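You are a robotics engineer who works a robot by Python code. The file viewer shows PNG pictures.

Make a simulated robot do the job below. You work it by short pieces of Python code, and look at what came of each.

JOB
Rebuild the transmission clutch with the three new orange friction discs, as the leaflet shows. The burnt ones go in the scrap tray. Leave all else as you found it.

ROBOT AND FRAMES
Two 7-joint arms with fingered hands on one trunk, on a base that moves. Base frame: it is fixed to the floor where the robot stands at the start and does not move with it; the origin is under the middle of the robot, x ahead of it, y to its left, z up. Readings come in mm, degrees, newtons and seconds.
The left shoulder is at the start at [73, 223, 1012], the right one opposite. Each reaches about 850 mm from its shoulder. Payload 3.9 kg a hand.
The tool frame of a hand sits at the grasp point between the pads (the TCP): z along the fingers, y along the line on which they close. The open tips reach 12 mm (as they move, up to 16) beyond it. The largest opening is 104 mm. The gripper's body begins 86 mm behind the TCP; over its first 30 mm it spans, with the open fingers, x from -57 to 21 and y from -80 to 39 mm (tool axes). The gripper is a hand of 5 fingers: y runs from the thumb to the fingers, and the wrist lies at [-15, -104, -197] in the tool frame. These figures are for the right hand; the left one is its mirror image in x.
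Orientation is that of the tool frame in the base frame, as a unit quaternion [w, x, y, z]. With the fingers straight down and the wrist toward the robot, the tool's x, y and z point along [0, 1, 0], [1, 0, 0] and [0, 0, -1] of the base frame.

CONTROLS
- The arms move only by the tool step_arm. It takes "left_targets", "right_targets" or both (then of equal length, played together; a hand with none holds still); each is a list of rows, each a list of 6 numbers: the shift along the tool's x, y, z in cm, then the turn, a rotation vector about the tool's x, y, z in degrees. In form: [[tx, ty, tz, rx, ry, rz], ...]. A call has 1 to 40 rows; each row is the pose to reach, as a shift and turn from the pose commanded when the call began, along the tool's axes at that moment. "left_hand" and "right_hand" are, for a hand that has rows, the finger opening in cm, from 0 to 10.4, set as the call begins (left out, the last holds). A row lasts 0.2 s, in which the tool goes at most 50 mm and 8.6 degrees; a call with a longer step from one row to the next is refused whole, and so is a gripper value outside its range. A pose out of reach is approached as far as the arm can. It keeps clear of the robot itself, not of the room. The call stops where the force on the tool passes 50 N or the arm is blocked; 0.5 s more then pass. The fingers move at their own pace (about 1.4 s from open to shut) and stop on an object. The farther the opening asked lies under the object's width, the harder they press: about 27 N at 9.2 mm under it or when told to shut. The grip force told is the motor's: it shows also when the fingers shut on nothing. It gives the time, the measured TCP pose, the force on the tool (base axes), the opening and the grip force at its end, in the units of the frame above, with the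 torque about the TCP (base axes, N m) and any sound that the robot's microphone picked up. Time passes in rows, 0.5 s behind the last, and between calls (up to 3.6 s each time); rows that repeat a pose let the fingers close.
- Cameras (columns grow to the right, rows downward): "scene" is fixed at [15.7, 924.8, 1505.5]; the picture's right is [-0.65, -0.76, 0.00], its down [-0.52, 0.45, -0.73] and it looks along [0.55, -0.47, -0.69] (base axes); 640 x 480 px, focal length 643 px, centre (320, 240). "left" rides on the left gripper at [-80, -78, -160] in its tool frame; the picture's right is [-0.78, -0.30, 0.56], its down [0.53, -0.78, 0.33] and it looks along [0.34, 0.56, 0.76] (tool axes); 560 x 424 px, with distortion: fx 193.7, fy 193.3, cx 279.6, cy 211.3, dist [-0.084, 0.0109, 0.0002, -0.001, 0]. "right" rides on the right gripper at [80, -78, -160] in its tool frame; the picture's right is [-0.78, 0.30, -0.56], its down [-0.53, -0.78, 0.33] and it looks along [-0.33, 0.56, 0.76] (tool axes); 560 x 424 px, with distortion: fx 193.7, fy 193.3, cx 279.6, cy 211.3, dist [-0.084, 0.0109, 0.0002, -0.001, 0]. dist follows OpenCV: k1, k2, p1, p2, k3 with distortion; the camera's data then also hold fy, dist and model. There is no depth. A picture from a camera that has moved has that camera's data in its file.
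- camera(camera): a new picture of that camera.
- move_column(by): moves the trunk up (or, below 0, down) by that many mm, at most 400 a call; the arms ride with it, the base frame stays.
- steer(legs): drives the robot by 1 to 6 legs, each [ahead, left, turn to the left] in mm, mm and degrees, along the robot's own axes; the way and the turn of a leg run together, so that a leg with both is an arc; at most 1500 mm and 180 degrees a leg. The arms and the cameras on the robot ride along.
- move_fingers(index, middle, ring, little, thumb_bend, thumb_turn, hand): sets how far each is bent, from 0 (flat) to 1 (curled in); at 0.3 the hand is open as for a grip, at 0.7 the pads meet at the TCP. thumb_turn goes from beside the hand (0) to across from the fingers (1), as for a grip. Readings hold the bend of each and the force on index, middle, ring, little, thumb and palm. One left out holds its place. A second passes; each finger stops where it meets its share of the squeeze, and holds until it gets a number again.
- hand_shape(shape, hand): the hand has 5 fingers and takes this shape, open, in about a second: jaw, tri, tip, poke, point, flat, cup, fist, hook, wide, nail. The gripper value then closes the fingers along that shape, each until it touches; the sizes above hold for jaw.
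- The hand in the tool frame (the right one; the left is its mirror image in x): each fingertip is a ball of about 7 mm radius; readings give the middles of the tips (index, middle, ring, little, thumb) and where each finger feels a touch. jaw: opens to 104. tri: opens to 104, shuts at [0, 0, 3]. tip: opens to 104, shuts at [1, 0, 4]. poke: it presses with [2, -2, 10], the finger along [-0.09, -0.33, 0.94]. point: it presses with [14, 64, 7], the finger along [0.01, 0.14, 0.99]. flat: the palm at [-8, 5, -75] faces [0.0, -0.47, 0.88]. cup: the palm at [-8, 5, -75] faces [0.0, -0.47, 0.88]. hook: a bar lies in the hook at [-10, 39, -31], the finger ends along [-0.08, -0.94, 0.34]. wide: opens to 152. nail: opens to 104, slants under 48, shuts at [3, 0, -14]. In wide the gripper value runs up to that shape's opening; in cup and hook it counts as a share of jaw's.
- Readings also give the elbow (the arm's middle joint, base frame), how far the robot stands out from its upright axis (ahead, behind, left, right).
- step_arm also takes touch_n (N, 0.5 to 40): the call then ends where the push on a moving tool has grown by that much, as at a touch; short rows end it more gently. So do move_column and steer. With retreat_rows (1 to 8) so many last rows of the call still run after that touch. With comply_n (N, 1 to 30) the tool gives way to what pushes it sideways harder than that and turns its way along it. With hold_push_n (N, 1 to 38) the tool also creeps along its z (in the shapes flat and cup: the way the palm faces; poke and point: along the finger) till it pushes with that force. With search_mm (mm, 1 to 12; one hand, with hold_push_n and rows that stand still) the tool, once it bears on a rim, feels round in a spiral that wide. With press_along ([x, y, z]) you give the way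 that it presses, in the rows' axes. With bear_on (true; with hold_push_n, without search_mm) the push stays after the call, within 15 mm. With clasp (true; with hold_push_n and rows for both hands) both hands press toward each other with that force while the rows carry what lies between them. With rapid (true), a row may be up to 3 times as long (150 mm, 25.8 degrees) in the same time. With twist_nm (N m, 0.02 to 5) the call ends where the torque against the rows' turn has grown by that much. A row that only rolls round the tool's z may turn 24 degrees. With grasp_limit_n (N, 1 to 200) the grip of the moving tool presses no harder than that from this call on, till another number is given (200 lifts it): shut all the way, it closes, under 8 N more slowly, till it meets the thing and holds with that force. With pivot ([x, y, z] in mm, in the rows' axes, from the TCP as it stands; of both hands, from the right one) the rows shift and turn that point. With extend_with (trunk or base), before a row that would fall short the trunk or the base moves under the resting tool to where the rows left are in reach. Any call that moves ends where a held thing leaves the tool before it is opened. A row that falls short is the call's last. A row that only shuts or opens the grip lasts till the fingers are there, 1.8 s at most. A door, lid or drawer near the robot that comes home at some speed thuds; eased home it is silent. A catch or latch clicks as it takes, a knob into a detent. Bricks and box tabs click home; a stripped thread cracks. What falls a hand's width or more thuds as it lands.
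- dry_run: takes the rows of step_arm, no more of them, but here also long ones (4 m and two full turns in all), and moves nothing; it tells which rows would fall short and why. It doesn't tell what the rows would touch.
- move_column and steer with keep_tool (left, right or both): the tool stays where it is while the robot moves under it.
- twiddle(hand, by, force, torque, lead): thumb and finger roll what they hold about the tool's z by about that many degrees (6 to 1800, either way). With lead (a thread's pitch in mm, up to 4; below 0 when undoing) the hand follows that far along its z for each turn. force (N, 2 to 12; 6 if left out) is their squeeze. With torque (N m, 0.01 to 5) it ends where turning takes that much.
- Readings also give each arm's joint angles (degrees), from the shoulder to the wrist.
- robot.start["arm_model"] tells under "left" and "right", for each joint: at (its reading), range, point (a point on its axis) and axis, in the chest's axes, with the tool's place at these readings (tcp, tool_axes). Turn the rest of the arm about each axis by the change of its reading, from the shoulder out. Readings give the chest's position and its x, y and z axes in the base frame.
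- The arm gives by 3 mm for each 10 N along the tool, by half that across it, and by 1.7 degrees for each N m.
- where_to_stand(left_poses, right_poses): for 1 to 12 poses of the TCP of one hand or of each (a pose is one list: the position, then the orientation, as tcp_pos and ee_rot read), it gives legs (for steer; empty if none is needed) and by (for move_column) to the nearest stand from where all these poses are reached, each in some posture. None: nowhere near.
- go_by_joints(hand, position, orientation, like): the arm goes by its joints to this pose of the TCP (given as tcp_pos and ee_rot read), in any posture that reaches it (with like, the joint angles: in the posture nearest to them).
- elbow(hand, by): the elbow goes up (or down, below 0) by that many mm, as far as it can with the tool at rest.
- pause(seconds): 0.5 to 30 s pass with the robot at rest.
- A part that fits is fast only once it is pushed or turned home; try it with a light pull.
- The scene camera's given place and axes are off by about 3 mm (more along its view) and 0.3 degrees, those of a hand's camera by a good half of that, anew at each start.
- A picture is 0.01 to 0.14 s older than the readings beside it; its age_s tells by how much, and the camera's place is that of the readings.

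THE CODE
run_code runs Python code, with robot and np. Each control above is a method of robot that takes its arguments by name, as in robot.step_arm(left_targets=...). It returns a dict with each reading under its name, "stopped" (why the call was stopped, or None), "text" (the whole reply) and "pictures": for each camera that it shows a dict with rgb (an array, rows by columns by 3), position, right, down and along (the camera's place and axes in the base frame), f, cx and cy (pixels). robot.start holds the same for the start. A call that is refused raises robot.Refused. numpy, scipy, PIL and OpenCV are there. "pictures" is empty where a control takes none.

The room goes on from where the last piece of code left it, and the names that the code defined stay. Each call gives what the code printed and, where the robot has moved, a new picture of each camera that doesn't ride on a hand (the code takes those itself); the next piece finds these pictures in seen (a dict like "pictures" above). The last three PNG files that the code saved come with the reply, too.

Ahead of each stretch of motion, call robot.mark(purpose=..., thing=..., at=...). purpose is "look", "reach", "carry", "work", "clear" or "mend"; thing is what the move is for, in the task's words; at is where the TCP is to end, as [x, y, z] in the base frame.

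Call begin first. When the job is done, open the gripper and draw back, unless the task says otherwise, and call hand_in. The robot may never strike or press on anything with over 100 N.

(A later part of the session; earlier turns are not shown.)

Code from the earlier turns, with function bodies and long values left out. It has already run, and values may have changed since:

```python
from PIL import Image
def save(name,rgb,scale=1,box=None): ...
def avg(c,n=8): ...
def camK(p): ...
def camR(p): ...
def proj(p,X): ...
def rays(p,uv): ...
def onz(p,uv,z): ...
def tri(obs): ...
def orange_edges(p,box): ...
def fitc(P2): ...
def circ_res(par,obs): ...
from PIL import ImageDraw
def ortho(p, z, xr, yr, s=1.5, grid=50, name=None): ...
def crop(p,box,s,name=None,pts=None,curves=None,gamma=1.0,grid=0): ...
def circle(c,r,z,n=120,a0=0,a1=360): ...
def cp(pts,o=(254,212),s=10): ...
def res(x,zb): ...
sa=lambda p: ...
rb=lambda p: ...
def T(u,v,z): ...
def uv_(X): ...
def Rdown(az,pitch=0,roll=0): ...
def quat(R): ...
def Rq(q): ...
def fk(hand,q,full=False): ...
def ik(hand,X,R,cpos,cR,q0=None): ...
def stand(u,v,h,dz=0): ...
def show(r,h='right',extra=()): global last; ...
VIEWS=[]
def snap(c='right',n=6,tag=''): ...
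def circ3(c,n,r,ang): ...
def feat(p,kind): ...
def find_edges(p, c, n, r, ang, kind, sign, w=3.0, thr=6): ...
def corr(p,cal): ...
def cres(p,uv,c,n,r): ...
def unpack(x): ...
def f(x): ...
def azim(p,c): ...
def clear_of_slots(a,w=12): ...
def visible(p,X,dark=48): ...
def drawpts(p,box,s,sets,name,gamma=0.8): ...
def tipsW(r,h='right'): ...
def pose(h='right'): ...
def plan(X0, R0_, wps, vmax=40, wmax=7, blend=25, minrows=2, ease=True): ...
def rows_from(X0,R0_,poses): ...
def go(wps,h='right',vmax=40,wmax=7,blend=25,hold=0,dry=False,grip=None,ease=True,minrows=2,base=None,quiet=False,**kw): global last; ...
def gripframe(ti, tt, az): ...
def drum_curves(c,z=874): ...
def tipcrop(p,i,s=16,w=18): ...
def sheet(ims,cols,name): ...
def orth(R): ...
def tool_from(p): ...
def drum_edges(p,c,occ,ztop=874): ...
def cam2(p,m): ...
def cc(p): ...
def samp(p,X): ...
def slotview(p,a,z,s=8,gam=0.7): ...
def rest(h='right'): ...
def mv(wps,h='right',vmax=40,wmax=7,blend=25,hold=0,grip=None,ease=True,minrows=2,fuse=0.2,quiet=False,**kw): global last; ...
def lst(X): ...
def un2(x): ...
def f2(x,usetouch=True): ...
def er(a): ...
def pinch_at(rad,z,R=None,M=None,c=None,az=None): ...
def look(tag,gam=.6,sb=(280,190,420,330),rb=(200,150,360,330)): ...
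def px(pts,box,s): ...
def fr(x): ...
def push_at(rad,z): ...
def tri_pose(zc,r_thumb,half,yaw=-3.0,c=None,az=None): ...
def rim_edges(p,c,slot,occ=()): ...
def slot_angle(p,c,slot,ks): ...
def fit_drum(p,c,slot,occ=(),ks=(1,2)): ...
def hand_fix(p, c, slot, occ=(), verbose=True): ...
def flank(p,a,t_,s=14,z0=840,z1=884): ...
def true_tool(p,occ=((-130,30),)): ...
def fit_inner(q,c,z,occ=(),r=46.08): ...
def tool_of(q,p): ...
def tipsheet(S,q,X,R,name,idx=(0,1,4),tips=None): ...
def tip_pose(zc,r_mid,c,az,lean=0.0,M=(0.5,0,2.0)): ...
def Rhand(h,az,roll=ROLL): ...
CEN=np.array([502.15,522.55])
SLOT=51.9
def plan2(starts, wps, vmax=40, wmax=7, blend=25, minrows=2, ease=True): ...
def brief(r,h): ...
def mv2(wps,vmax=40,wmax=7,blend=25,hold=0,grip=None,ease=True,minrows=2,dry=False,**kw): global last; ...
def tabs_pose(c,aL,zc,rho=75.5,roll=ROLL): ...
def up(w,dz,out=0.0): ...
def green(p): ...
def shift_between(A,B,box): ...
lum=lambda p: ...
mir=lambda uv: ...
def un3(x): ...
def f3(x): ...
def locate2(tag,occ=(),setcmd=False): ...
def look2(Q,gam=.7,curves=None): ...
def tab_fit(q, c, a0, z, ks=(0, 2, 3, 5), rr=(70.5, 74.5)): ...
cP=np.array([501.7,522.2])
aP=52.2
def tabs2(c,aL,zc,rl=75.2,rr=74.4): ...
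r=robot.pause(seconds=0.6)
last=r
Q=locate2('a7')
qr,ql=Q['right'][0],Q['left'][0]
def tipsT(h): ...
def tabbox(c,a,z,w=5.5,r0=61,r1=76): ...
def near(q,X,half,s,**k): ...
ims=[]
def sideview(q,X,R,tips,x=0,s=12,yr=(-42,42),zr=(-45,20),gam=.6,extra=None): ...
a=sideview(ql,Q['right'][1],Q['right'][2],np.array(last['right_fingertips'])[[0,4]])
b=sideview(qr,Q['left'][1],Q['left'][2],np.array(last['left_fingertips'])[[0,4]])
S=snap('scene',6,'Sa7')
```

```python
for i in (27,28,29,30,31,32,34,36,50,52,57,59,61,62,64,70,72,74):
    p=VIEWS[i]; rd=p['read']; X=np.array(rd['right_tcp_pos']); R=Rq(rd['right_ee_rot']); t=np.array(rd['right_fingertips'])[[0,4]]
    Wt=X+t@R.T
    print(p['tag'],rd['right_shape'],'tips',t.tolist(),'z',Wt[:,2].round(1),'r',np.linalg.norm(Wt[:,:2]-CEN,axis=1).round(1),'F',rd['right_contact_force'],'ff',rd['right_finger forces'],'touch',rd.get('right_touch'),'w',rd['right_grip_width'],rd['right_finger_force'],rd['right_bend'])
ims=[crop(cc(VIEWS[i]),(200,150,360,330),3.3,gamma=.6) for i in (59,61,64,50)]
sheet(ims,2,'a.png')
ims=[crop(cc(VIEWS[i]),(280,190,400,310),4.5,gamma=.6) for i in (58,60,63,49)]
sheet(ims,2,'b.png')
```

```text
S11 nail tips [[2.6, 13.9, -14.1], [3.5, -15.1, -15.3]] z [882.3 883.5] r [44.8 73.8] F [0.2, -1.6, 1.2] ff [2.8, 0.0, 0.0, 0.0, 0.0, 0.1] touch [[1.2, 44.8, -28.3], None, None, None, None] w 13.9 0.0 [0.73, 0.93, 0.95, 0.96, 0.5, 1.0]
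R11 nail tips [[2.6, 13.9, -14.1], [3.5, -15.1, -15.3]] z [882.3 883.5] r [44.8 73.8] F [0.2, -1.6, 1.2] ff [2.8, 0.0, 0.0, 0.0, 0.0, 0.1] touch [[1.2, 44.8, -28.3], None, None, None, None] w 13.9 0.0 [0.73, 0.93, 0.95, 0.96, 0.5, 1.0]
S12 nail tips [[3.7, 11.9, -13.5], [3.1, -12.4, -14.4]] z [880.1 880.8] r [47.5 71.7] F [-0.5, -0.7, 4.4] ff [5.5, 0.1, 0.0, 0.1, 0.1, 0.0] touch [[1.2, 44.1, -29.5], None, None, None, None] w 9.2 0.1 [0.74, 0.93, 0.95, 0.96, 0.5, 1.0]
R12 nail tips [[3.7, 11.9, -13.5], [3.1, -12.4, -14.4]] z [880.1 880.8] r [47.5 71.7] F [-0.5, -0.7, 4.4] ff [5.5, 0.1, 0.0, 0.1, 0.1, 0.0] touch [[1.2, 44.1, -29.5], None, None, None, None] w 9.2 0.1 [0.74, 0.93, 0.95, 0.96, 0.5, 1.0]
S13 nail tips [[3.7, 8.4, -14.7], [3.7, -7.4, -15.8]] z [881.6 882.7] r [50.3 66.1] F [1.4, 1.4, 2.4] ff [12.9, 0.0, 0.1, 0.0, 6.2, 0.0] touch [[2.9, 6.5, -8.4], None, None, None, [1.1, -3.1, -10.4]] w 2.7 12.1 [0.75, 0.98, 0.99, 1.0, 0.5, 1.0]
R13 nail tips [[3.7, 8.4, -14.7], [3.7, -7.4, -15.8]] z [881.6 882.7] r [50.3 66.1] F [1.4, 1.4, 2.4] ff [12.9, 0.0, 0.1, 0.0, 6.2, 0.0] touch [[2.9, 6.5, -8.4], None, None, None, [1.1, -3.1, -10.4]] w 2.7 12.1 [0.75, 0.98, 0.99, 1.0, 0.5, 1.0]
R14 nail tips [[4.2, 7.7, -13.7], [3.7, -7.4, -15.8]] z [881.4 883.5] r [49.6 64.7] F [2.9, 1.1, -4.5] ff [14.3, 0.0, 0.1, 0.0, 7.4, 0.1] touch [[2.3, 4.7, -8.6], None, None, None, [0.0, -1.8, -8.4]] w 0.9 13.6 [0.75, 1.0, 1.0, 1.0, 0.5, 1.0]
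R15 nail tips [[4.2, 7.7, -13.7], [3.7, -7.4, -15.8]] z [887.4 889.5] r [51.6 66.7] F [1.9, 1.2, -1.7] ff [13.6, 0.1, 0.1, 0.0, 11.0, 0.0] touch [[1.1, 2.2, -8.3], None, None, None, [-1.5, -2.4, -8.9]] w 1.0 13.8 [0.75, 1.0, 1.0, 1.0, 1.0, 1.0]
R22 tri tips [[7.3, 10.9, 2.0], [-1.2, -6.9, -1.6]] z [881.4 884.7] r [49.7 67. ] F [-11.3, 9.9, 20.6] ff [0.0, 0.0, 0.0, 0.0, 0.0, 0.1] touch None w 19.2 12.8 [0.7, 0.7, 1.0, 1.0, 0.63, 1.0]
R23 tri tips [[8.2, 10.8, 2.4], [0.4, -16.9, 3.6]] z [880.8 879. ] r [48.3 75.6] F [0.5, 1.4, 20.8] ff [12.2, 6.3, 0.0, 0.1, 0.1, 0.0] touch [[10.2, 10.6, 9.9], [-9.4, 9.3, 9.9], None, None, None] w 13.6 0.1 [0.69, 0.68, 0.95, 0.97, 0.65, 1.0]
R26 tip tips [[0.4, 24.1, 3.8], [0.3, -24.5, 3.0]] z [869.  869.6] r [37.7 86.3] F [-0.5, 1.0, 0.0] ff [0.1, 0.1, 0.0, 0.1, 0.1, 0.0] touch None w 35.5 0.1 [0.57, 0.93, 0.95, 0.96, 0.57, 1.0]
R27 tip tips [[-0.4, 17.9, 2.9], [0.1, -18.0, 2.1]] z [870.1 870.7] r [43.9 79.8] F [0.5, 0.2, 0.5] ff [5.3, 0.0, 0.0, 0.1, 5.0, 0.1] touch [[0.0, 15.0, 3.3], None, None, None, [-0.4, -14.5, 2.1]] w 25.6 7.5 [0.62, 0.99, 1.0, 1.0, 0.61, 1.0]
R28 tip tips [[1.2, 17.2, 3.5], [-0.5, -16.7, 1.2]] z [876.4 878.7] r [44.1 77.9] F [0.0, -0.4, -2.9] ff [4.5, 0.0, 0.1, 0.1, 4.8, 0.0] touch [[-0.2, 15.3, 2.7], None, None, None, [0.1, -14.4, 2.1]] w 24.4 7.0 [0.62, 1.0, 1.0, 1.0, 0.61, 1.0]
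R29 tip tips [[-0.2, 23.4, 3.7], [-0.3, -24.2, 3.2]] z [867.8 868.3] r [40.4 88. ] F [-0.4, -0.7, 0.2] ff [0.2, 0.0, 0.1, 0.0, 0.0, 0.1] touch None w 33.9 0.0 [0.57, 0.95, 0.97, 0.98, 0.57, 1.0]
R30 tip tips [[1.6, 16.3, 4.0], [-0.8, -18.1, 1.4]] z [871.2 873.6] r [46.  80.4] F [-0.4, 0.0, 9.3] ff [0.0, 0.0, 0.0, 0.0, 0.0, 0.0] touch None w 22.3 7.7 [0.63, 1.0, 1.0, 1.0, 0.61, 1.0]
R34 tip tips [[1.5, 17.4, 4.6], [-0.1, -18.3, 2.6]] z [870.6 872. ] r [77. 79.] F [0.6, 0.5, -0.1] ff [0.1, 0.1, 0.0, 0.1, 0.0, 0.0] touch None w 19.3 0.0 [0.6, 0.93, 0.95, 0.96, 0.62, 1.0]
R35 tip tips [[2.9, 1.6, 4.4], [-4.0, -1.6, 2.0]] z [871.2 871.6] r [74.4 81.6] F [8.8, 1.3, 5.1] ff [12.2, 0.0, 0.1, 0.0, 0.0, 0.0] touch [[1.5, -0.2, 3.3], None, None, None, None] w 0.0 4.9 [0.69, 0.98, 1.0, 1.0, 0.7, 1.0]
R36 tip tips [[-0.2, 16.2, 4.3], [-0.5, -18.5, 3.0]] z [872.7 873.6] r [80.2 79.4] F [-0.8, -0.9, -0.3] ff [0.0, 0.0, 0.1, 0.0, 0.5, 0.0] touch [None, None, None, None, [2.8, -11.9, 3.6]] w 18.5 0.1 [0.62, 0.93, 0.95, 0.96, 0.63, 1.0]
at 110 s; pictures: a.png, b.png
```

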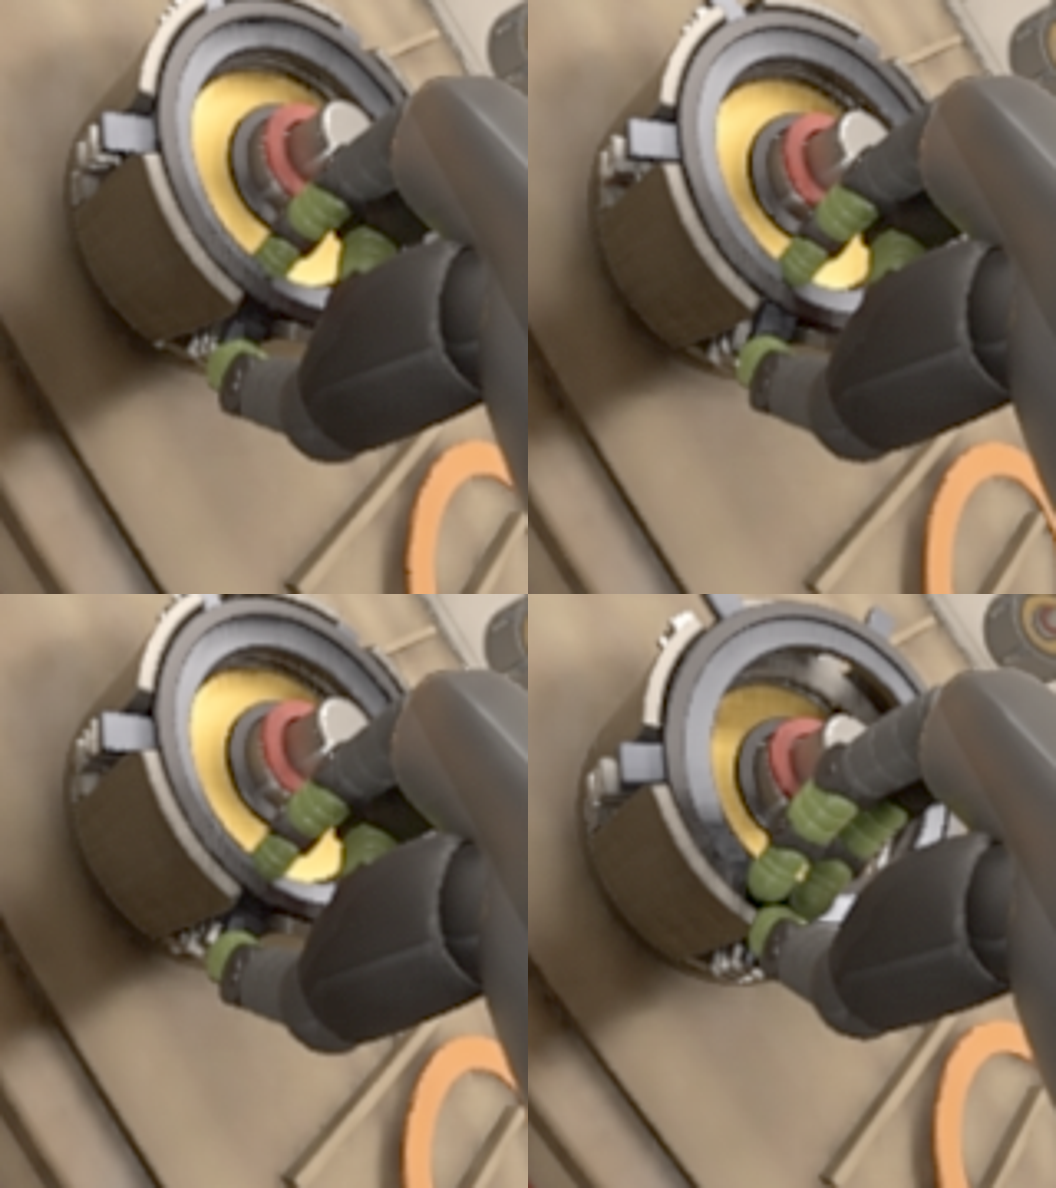

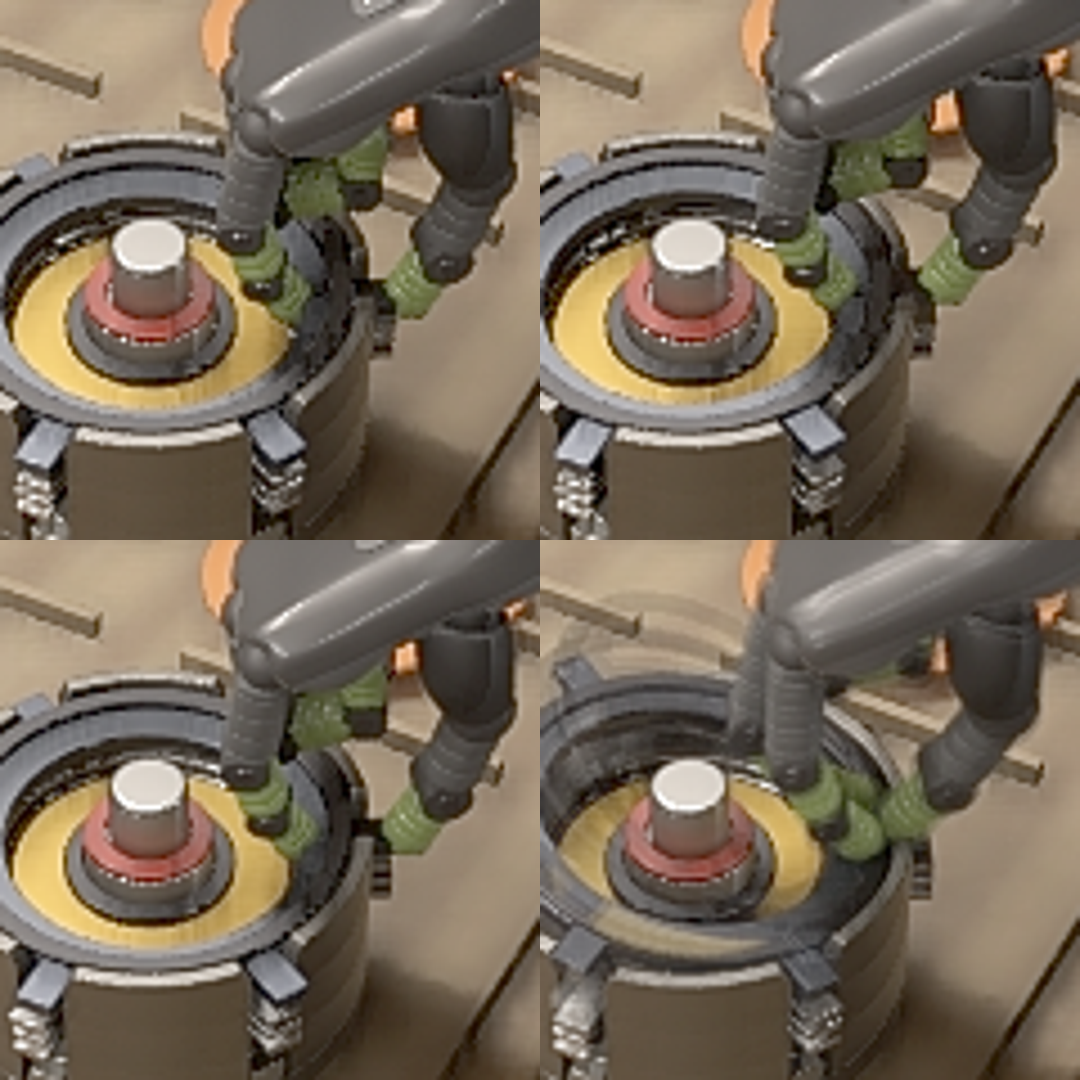

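```python
G=tabs2(cP,aP+60,870.6,75.0,74.2)
robot.mark(purpose='mend',thing='pressure plate',at=G['right'][0].tolist())
r=mv2([G],vmax=5,hold=3,minrows=2,grip=1.8)
Q=locate2('a8'); look2(Q)
def pads(Q):
    for h in ('left','right'):
        t=np.array(last[h+'_fingertips'])[[0,4]]; A=Q[h][1]+t@Q[h][2].T; B=pose(h)[0]+t@pose(h)[1].T
        a=aP+60 if h=='left' else aP-120; e=er(a); tt=er(aP-30)
        f=lambda W:np.c_[(W-np.r_[cP,0])@e,(W-np.r_[cP,0])@tt,W[:,2]].round(1).tolist()
        print(h,'cam r,t,z',f(A),' enc',f(B))
pads(Q)
```

```text
rows 5 stopped: None clock 111.8 heard None []
  left tcp [472.5, 592.9, 875.2] F [0.03, 0.05, -0.28] M [-0.02, -0.01, -0.01] w 16.8 gf 0.0 ff [0.0, 0.0, 0.0, 0.1, 0.1, 0.0]
      idx [-0.4, 16.4, 3.5] thumb [0.5, -17.1, 2.6] touch None q [97.0, 36.0, -73.0, 129.0, 59.0, -85.0, 88.0]
      err [-0.4  0.1  1.8] [-0.2  0.   0. ]
  right tcp [530.0, 453.0, 873.2] F [0.21, -0.01, -0.15] M [0.03, -0.01, -0.02] w 18.2 gf 0.1 ff [0.0, 0.0, 0.0, 0.1, 0.3, 0.0]
      idx [0.4, 15.8, 4.3] thumb [0.1, -17.1, 3.3] touch [None, None, None, None, [7.7, -15.4, 4.4]] q [95.0, 54.0, -69.0, 141.0, -120.0, 91.0, -84.0]
      err [-0.2  0.6 -0.2] [ 0.1 -0.3 -0.1]
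right true [530.5 453.6 873.8] minus cmd [0.3 1.2 0.5] shift [-0.2  2.   0.1]
left true [474.3 593.9 874.4] minus cmd [1.4 1.1 1. ] shift [-0.1 -0.  -1. ]
left cam r,t,z [[75.4, 18.1, 871.2], [76.5, -15.4, 871.7]]  enc [[75.1, 16.1, 871.9], [76.2, -17.4, 872.6]]
right cam r,t,z [[72.9, 16.6, 869.9], [73.4, -16.3, 870.6]]  enc [[73.2, 15.9, 869.3], [73.7, -17.0, 870.0]]
at 112 s; pictures: scene, a.png, b.png
```

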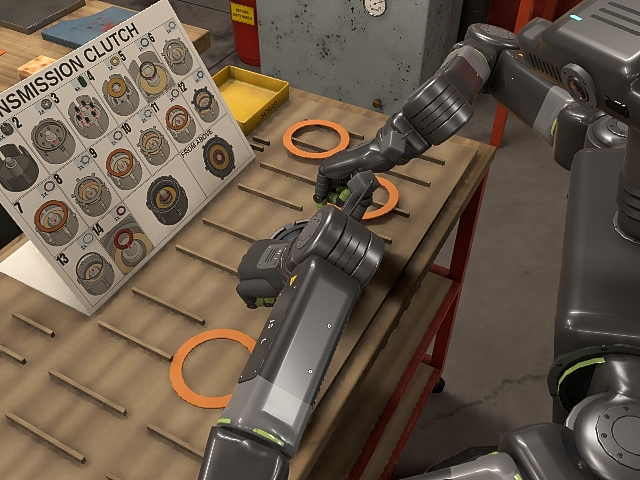

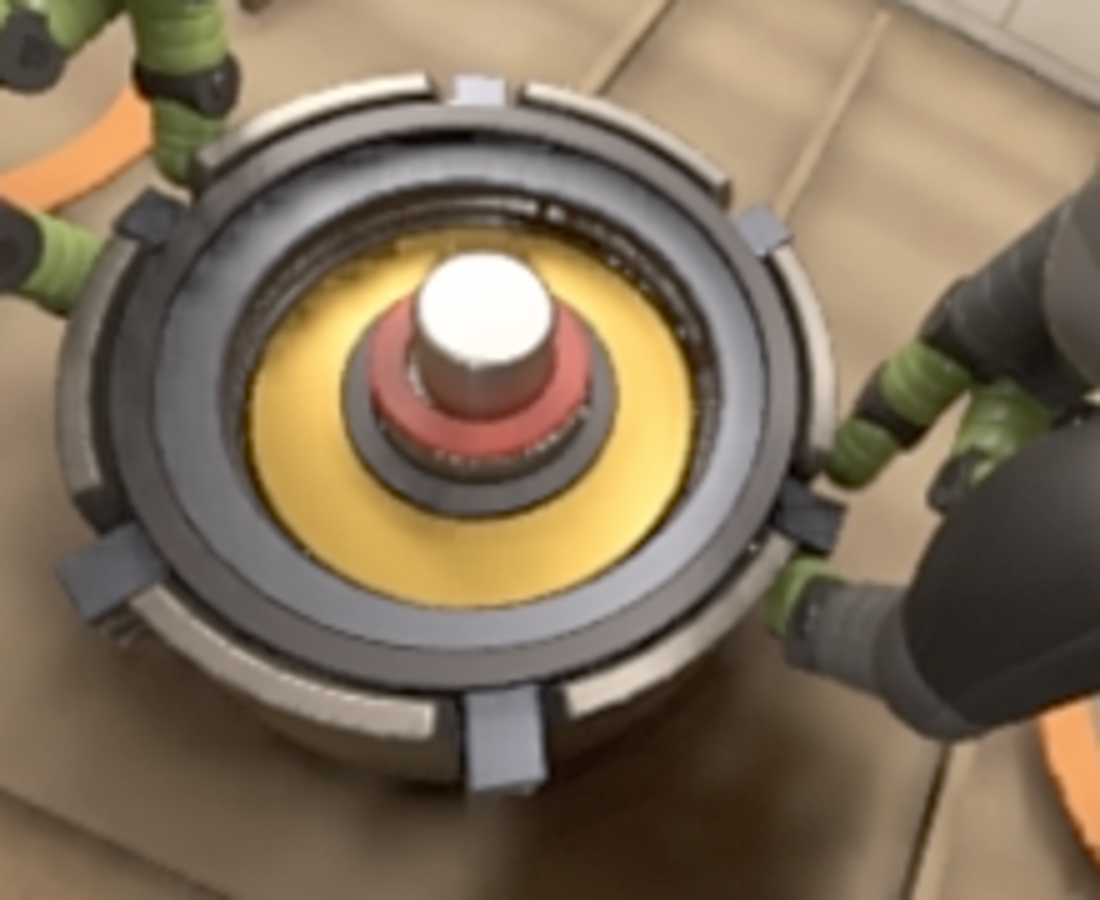

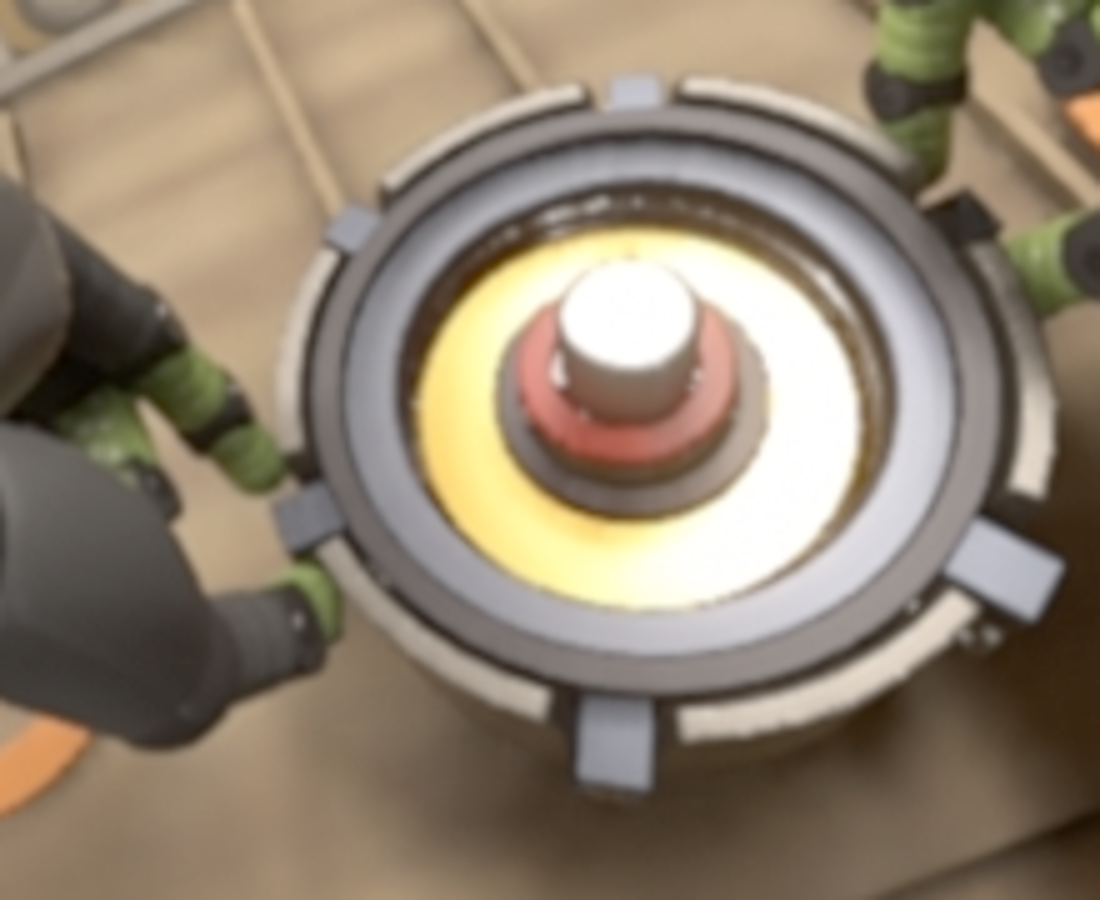

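```python
for h in ('right','left'):
    q=Q[h][0]; c=fit_inner(q,cP,874.3); print(h,tab_fit(q,c,aP,874.3,ks=range(6)))
ims=[]
for h in ('right','left'):
    q=Q[h][0]
    for k in (2,3,4,1):
        a=SLOT+60*k if k!=4 else SLOT-120
        ims.append(near(q,np.r_[CEN,866]+72*er(a),17,8,gamma=.6,curves=[(tabbox(cP,a,z),c_) for z,c_ in ((874.3,(0,255,255,120)),(865.3,(255,255,0,120)),(858.8,(255,0,255,120)))]))
sheet(ims,4,'a.png')
```

```text
inner Ra8 [502.38 522.33] 72 0.26
right {0: -0.2, 1: -2.8, 2: 0.8, 3: 1.0, 4: -1.2, 5: -0.5}
inner La8 [502.29 521.75] 72 0.38
left {0: -0.0, 1: 0.4, 2: 0.5, 3: 1.4, 4: -2.6, 5: -0.1}
at 112 s; pictures: a.png
```

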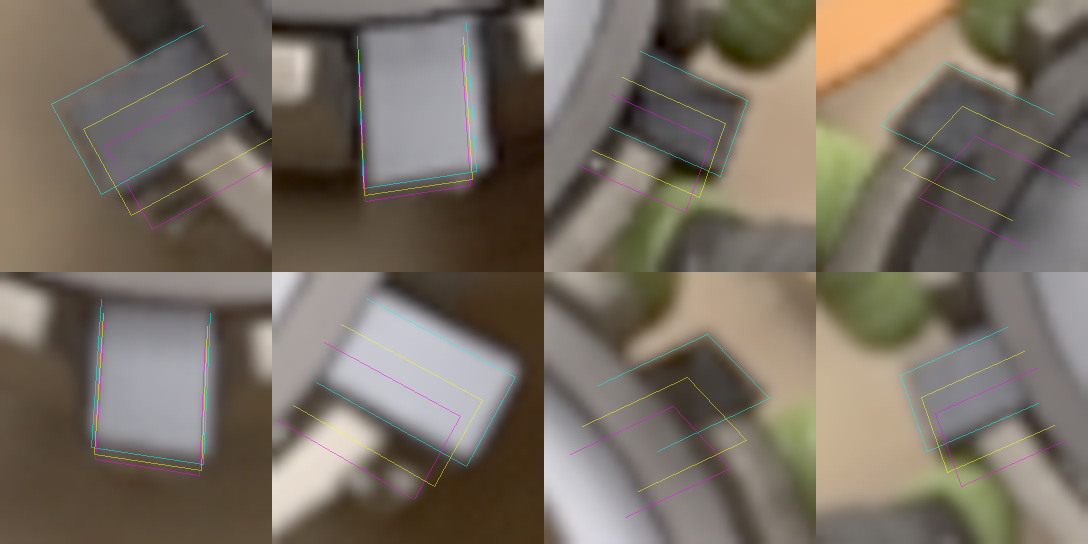

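```python
cP=np.array([502.3,522.05]); aP=52.5
G={'left':(G['left'][0]-2.3*er(112.5)+[0,0,-0.4],G['left'][1]),'right':(G['right'][0]+0.8*er(-67.5)+[0,0,1.3],G['right'][1])}
robot.mark(purpose='reach',thing='pressure plate',at=G['right'][0].tolist())
r=mv2([G],vmax=5,hold=0,minrows=1,ease=False)
Q=locate2('a9'); pads(Q)
```

```text
rows 1 stopped: None clock 112.5 heard None []
  left tcp [471.9, 592.3, 873.4] F [-0.5, -0.1, 0.3] M [0.05, 0.0, -0.04] w 16.9 gf 0.1 ff [0.3, 0.1, 0.0, 0.0, 0.5, 0.0]
      idx [-0.4, 16.4, 3.5] thumb [0.5, -17.1, 2.6] touch [[-6.2, 15.0, 6.2], None, None, None, [-6.3, -15.1, 4.5]] q [97.0, 35.0, -73.0, 129.0, 59.0, -85.0, 88.0]
      err [-1.9  1.7  0.4] [-0.2  0.   0. ]
  right tcp [529.3, 452.0, 875.3] F [0.3, -0.2, -0.6] M [0.02, -0.01, -0.01] w 18.2 gf 0.0 ff [0.0, 0.0, 0.0, 0.0, 0.2, 0.2]
      idx [0.4, 15.8, 4.3] thumb [0.1, -17.1, 3.3] touch None q [95.0, 54.0, -68.0, 141.0, -120.0, 91.0, -84.0]
      err [-1.2  0.4  0.6] [ 0.1 -0.3 -0.1]
right true [530.3 453.6 875.3] minus cmd [-0.2  2.   0.6] shift [0.2 2.1 0.5]
left true [474.8 592.3 873.6] minus cmd [1.  1.6 0.7] shift [ 0.1 -1.2 -0.5]
left cam r,t,z [[73.9, 17.8, 870.4], [75.3, -15.7, 871.0]]  enc [[75.1, 15.2, 870.1], [76.4, -18.3, 870.8]]
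right cam r,t,z [[72.5, 15.5, 871.3], [72.8, -17.4, 872.1]]  enc [[73.6, 14.0, 871.4], [73.9, -18.9, 872.1]]
at 113 s; pictures: scene
```

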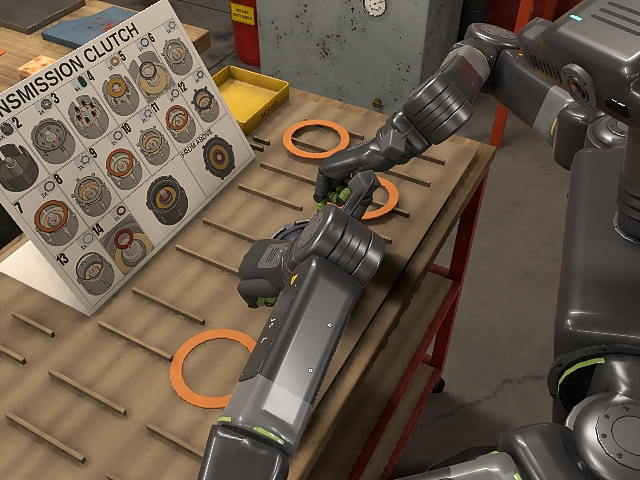

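```python
r=mv2([G],hold=2,minrows=2,grip=0.25,grasp_limit_n=6)
for h in ('left','right'): print(h,r[h+'_contact_force'])
Q=locate2('a10'); pads(Q); look2(Q)
```

```text
rows 4 stopped: None clock 114.1 heard None []
  left tcp [472.4, 594.8, 875.1] F [-0.27, 3.22, 1.89] M [0.0, -0.02, -0.04] w 3.7 gf 6.0 ff [6.3, 0.0, 0.0, 0.1, 4.2, 0.0]
      idx [-0.4, 5.1, 2.7] thumb [3.3, -5.9, 1.0] touch [[-2.4, 3.1, 3.9], None, None, None, [-0.5, -4.8, 3.6]] q [97.0, 36.0, -73.0, 128.0, 59.0, -85.0, 88.0]
      err [-1.4  4.2  2.1] [-0.1 -0.1  0.1]
  right tcp [529.5, 451.7, 875.6] F [0.51, -1.14, 1.61] M [0.0, 0.02, -0.04] w 5.5 gf 4.6 ff [3.4, 0.0, 0.0, 0.0, 3.0, 0.0]
      idx [0.4, 7.9, 4.3] thumb [-0.1, -10.1, 3.2] touch [[2.4, 4.8, 3.7], None, None, None, [1.0, -6.9, 2.9]] q [95.0, 54.0, -68.0, 141.0, -120.0, 91.0, -84.0]
      err [-1.   0.1  0.9] [ 0.1 -0.3 -0.1]
left [0.9, 4.9, 3.8]
right [0.4, -1.4, 2.5]
right true [530.8 453.6 875.7] minus cmd [0.3 1.9 1. ] shift [0.4 2.3 0.6]
left true [475.3 594.6 874.8] minus cmd [1.5 3.9 1.8] shift [ 1.2  0.7 -0.8]
left cam r,t,z [[76.2, 7.9, 872.3], [80.2, -3.1, 872.9]]  enc [[77.5, 5.3, 872.6], [81.6, -5.7, 873.2]]
right cam r,t,z [[72.6, 8.0, 871.7], [73.3, -10.0, 872.5]]  enc [[73.9, 6.1, 871.6], [74.5, -11.9, 872.4]]
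at 114 s; pictures: scene, a.png, b.png
```

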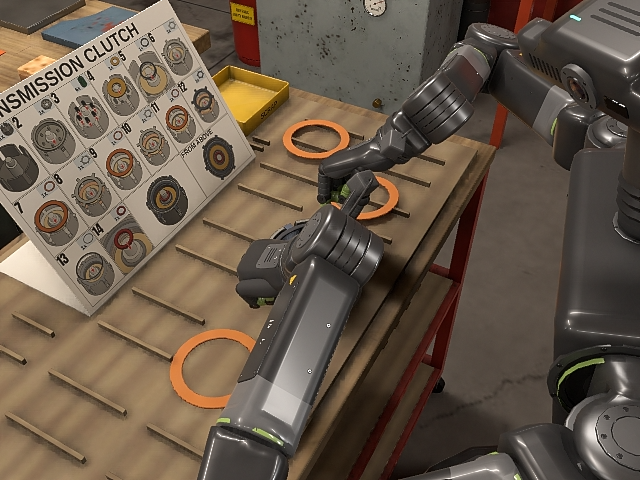

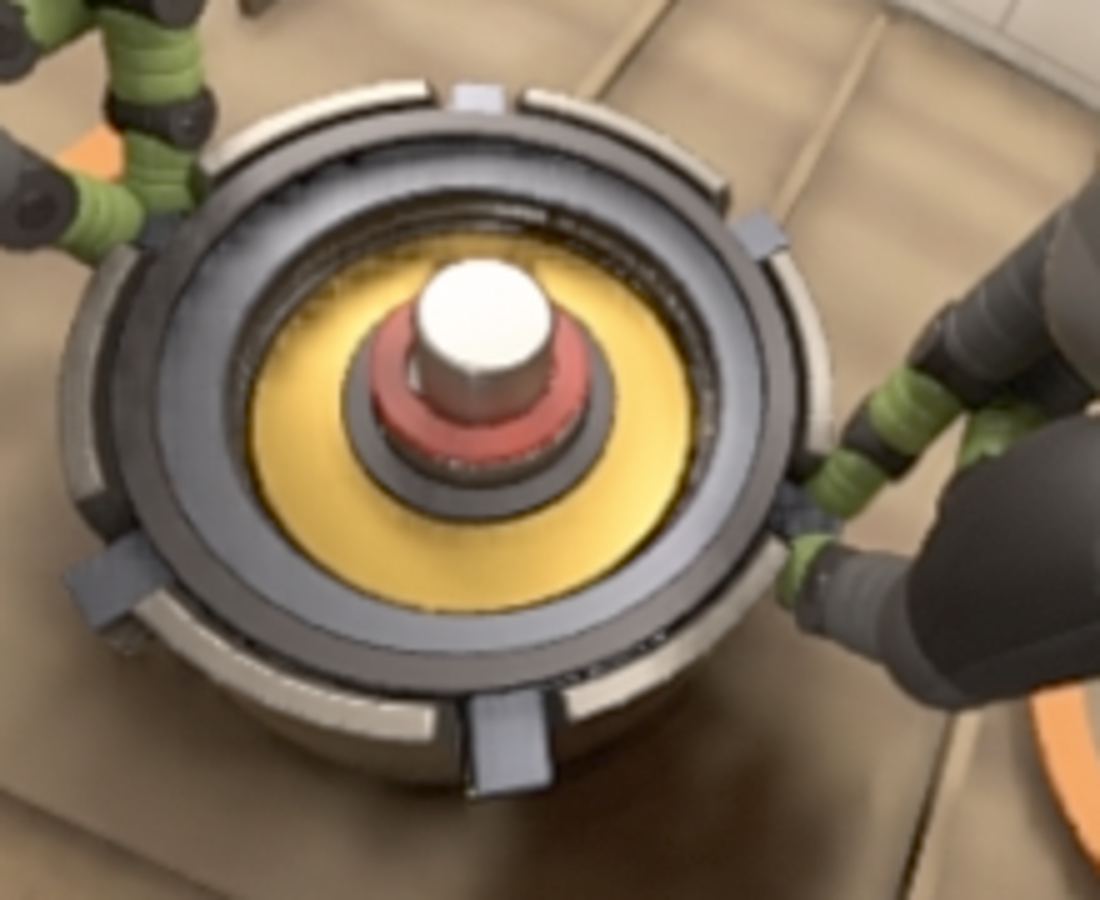

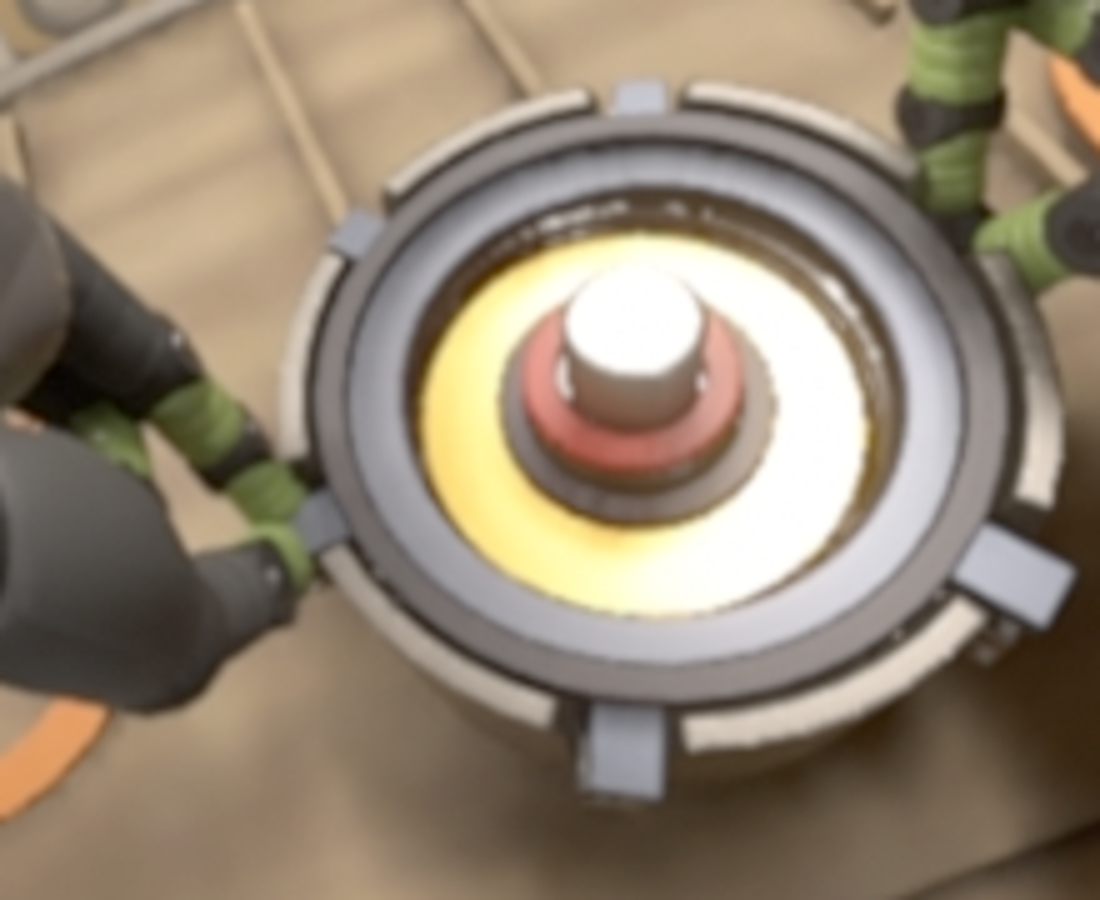

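```python
for h in ('right','left'): fit_inner(Q[h][0],cP,874.3)
cP=np.array([502.15,522.45])
O=tabs2(cP,aP+60,871.0,86,86)
robot.mark(purpose='mend',thing='pressure plate',at=O['right'][0].tolist())
r=mv2([O],vmax=8,minrows=2,grip=0.9)
O2=tabs2(cP,aP+60,870.8,84,84)
r=mv2([O2],vmax=8,minrows=1,ease=False,grip=0.05,grasp_limit_n=5)
Q=locate2('a11'); pads(Q); look2(Q)
for h in ('right','left'): fit_inner(Q[h][0],cP,874.3)
```

```text
inner Ra10 [502.6  521.77] 73 0.23
inner La10 [502.38 521.35] 72 0.39
rows 2 stopped: None clock 115.0 heard None []
  left tcp [467.5, 603.2, 875.3] F [0.8, -0.9, 0.3] M [0.02, -0.02, -0.01] w 8.8 gf 0.1 ff [0.0, 0.1, 0.0, 0.1, 0.0, 0.1]
      idx [-0.9, 12.1, 4.0] thumb [0.1, -11.6, 2.9] touch None q [97.0, 38.0, -72.0, 129.0, 60.0, -85.0, 87.0]
      err [-1.3  0.2  1.5] [-0.2  0.1  0.1]
  right tcp [534.3, 442.7, 875.4] F [1.1, 0.9, 0.0] M [0.0, -0.01, -0.01] w 7.7 gf 0.0 ff [0.0, 0.0, 0.0, 0.1, 0.0, 0.1]
      idx [1.1, 11.0, 4.1] thumb [0.5, -11.5, 3.6] touch None q [95.0, 56.0, -68.0, 142.0, -119.0, 90.0, -86.0]
      err [-1.2  0.8  1.6] [-0.1 -0.1 -0.5]
rows 1 stopped: None clock 115.8 heard None []
  left tcp [468.6, 600.8, 874.2] F [0.0, 0.3, 0.8] M [0.01, -0.03, -0.02] w 0.0 gf 5.3 ff [0.0, 0.0, 0.0, 0.0, 0.1, 0.0]
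      idx [-2.5, 3.8, 3.7] thumb [-0.3, -7.0, 2.5] touch None q [97.0, 37.0, -73.0, 129.0, 60.0, -85.0, 87.0]
      err [-0.9 -0.4  0.6] [0.  0.2 0.1]
  right tcp [534.3, 443.2, 874.5] F [0.3, -0.3, -0.3] M [-0.01, 0.02, -0.01] w 0.0 gf 2.8 ff [0.0, 0.0, 0.1, 0.0, 0.0, 0.0]
      idx [1.2, 4.5, 3.3] thumb [0.2, -5.6, 2.7] touch None q [95.0, 56.0, -68.0, 141.0, -119.0, 90.0, -85.0]
      err [-0.5 -0.5  0.9] [ 0.1 -0.3 -0.6]
right true [535.3 444.9 874.2] minus cmd [0.5 1.2 0.7] shift [0.2 3.5 0.1]
left true [470.9 601.9 874. ] minus cmd [1.3 0.7 0.4] shift [ 0.   1.2 -0.8]
left cam r,t,z [[82.0, 5.3, 871.1], [84.4, -5.5, 871.7]]  enc [[81.8, 2.8, 871.3], [84.2, -8.0, 871.9]]
right cam r,t,z [[82.3, 5.5, 871.4], [83.3, -4.6, 871.7]]  enc [[83.5, 3.9, 871.7], [84.5, -6.2, 871.9]]
inner Ra11 [502.42 521.93] 72 0.25
inner La11 [502.44 521.45] 70 0.41
at 116 s; pictures: scene, a.png, b.png
```

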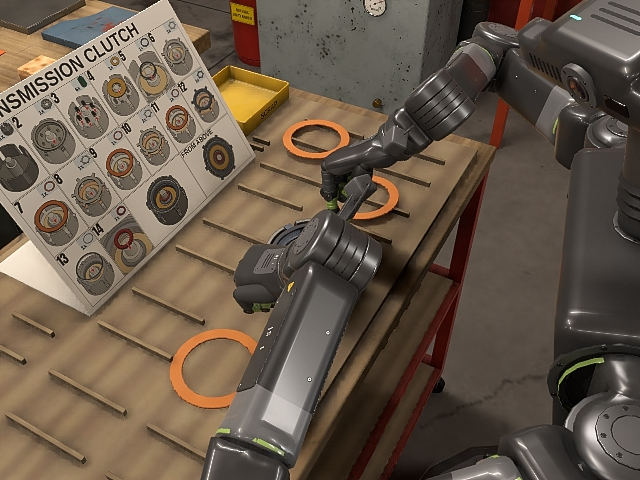

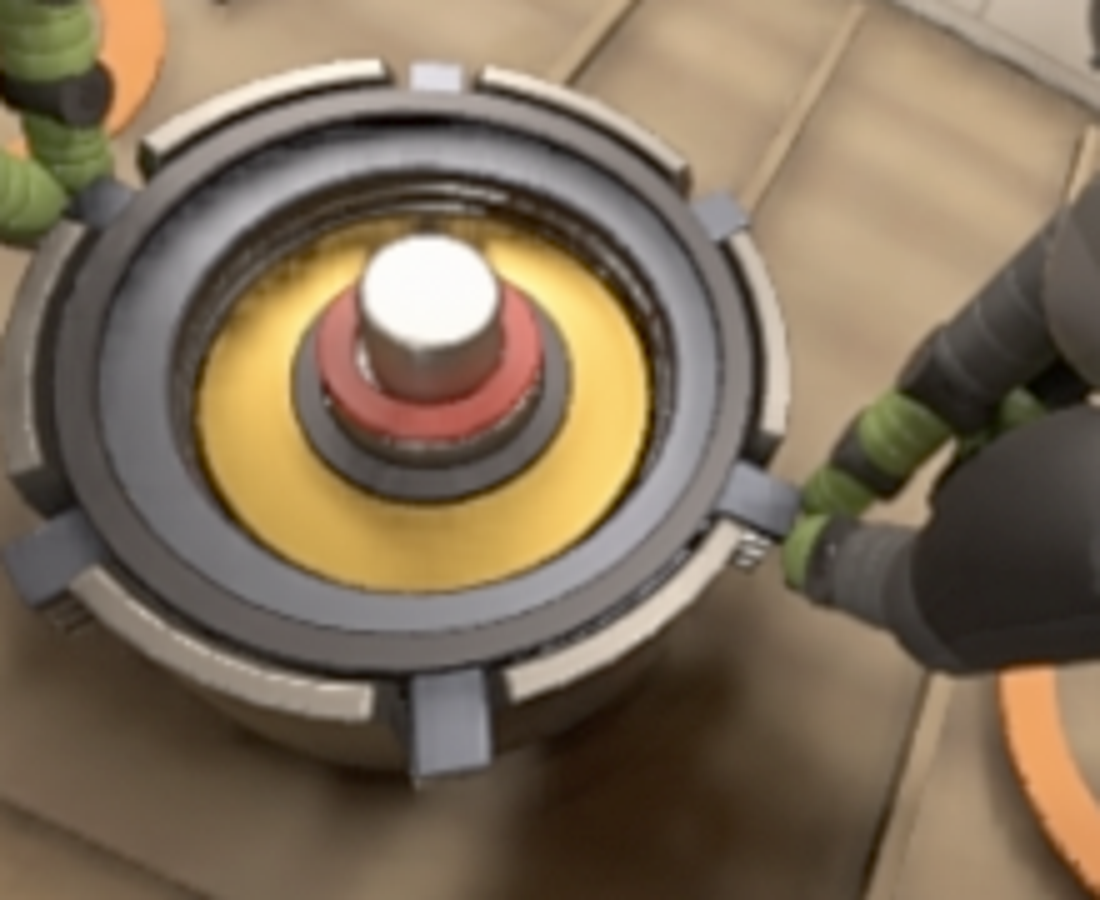

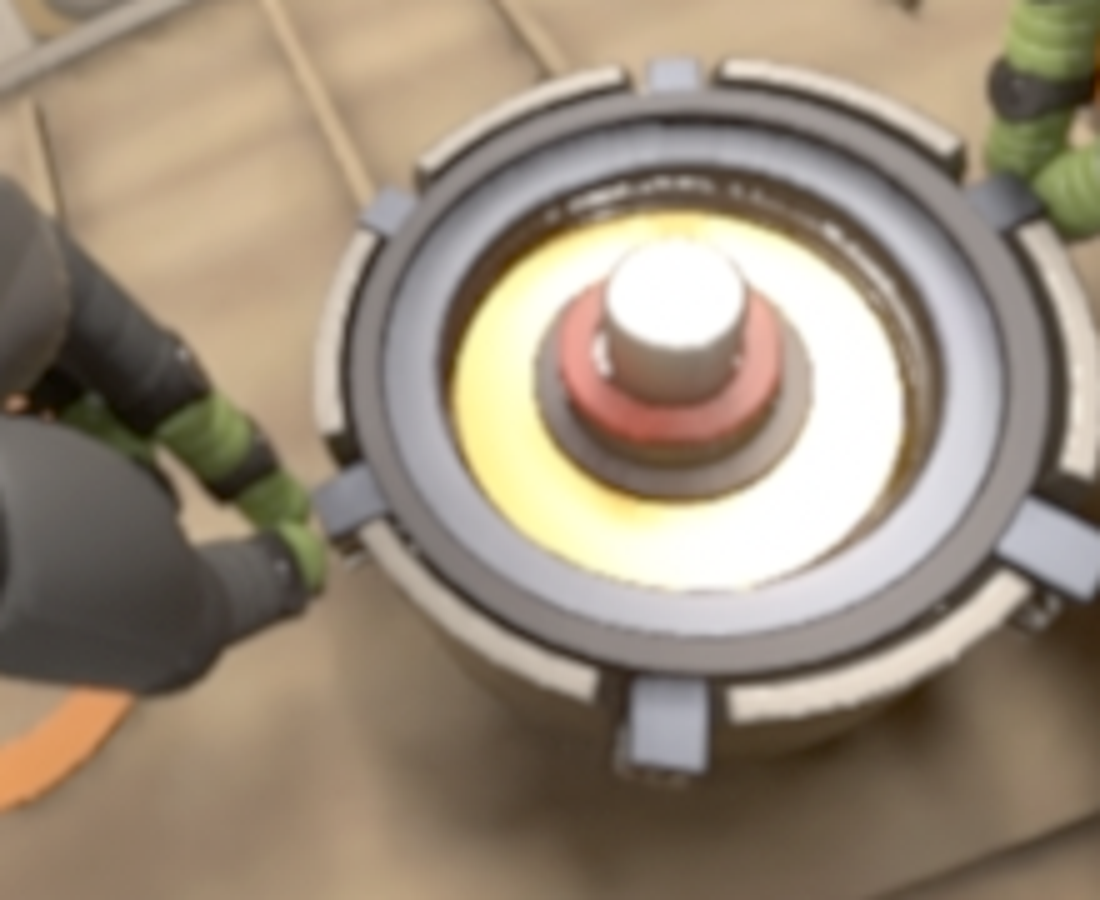

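```python
G=tabs2(cP,aP+60,870.4,76.5,76.5)
robot.mark(purpose='reach',thing='pressure plate',at=G['right'][0].tolist())
r=mv2([G],vmax=4,minrows=3,hold=1)
def forces():
    for h,a in (('left',aP+60),('right',aP-120)):
        F=np.array(last[h+'_contact_force']); print(h,'radial %.1f tang %.1f up %.1f'%(F@er(a),F@er(aP-30),F[2]))
forces()
Q=locate2('a12'); pads(Q); look2(Q)
```

```text
rows 5 stopped: None clock 117.3 heard None []
  left tcp [470.7, 597.9, 875.6] F [-6.2, 8.7, 2.1] M [0.04, 0.04, 0.06] w 0.0 gf 4.9 ff [15.5, 0.0, 0.0, 0.0, 0.0, 0.0]
      idx [-1.7, 0.1, 3.3] thumb [1.9, -6.6, 2.6] touch [[-4.1, 3.5, 5.8], None, None, None, None] q [97.0, 36.0, -73.0, 129.0, 59.0, -86.0, 87.0]
      err [-1.7  3.7  2.4] [0.2 0.3 0.5]
  right tcp [532.5, 448.0, 872.5] F [2.7, -10.1, 1.0] M [0.01, -0.01, -0.04] w 0.0 gf 5.1 ff [12.5, 0.1, 0.0, 0.1, 0.0, 0.0]
      idx [2.3, 2.2, 4.4] thumb [-1.3, -4.6, 1.3] touch [[3.4, 3.0, 4.2], None, None, None, None] q [95.0, 54.0, -68.0, 141.0, -120.0, 91.0, -85.0]
      err [ 0.6 -2.7 -0.7] [-0.2 -0.3 -0.8]
left radial 10.4 tang -2.4 up 2.1
right radial 10.4 tang -1.4 up 1.0
right true [533.5 449.3 874.1] minus cmd [ 1.7 -1.3  0.9] shift [0.  3.6 0. ]
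left true [471.9 599.9 874.4] minus cmd [-0.5  5.6  1.2] shift [-0.7  0.  -0.5]
left cam r,t,z [[80.6, 1.8, 871.7], [84.1, -4.9, 871.4]]  enc [[79.2, -0.1, 872.9], [82.8, -6.8, 872.6]]
right cam r,t,z [[76.2, 3.3, 870.5], [80.4, -3.6, 872.5]]  enc [[77.0, 1.8, 868.9], [81.2, -5.1, 870.9]]
at 117 s; pictures: scene, a.png, b.png
```

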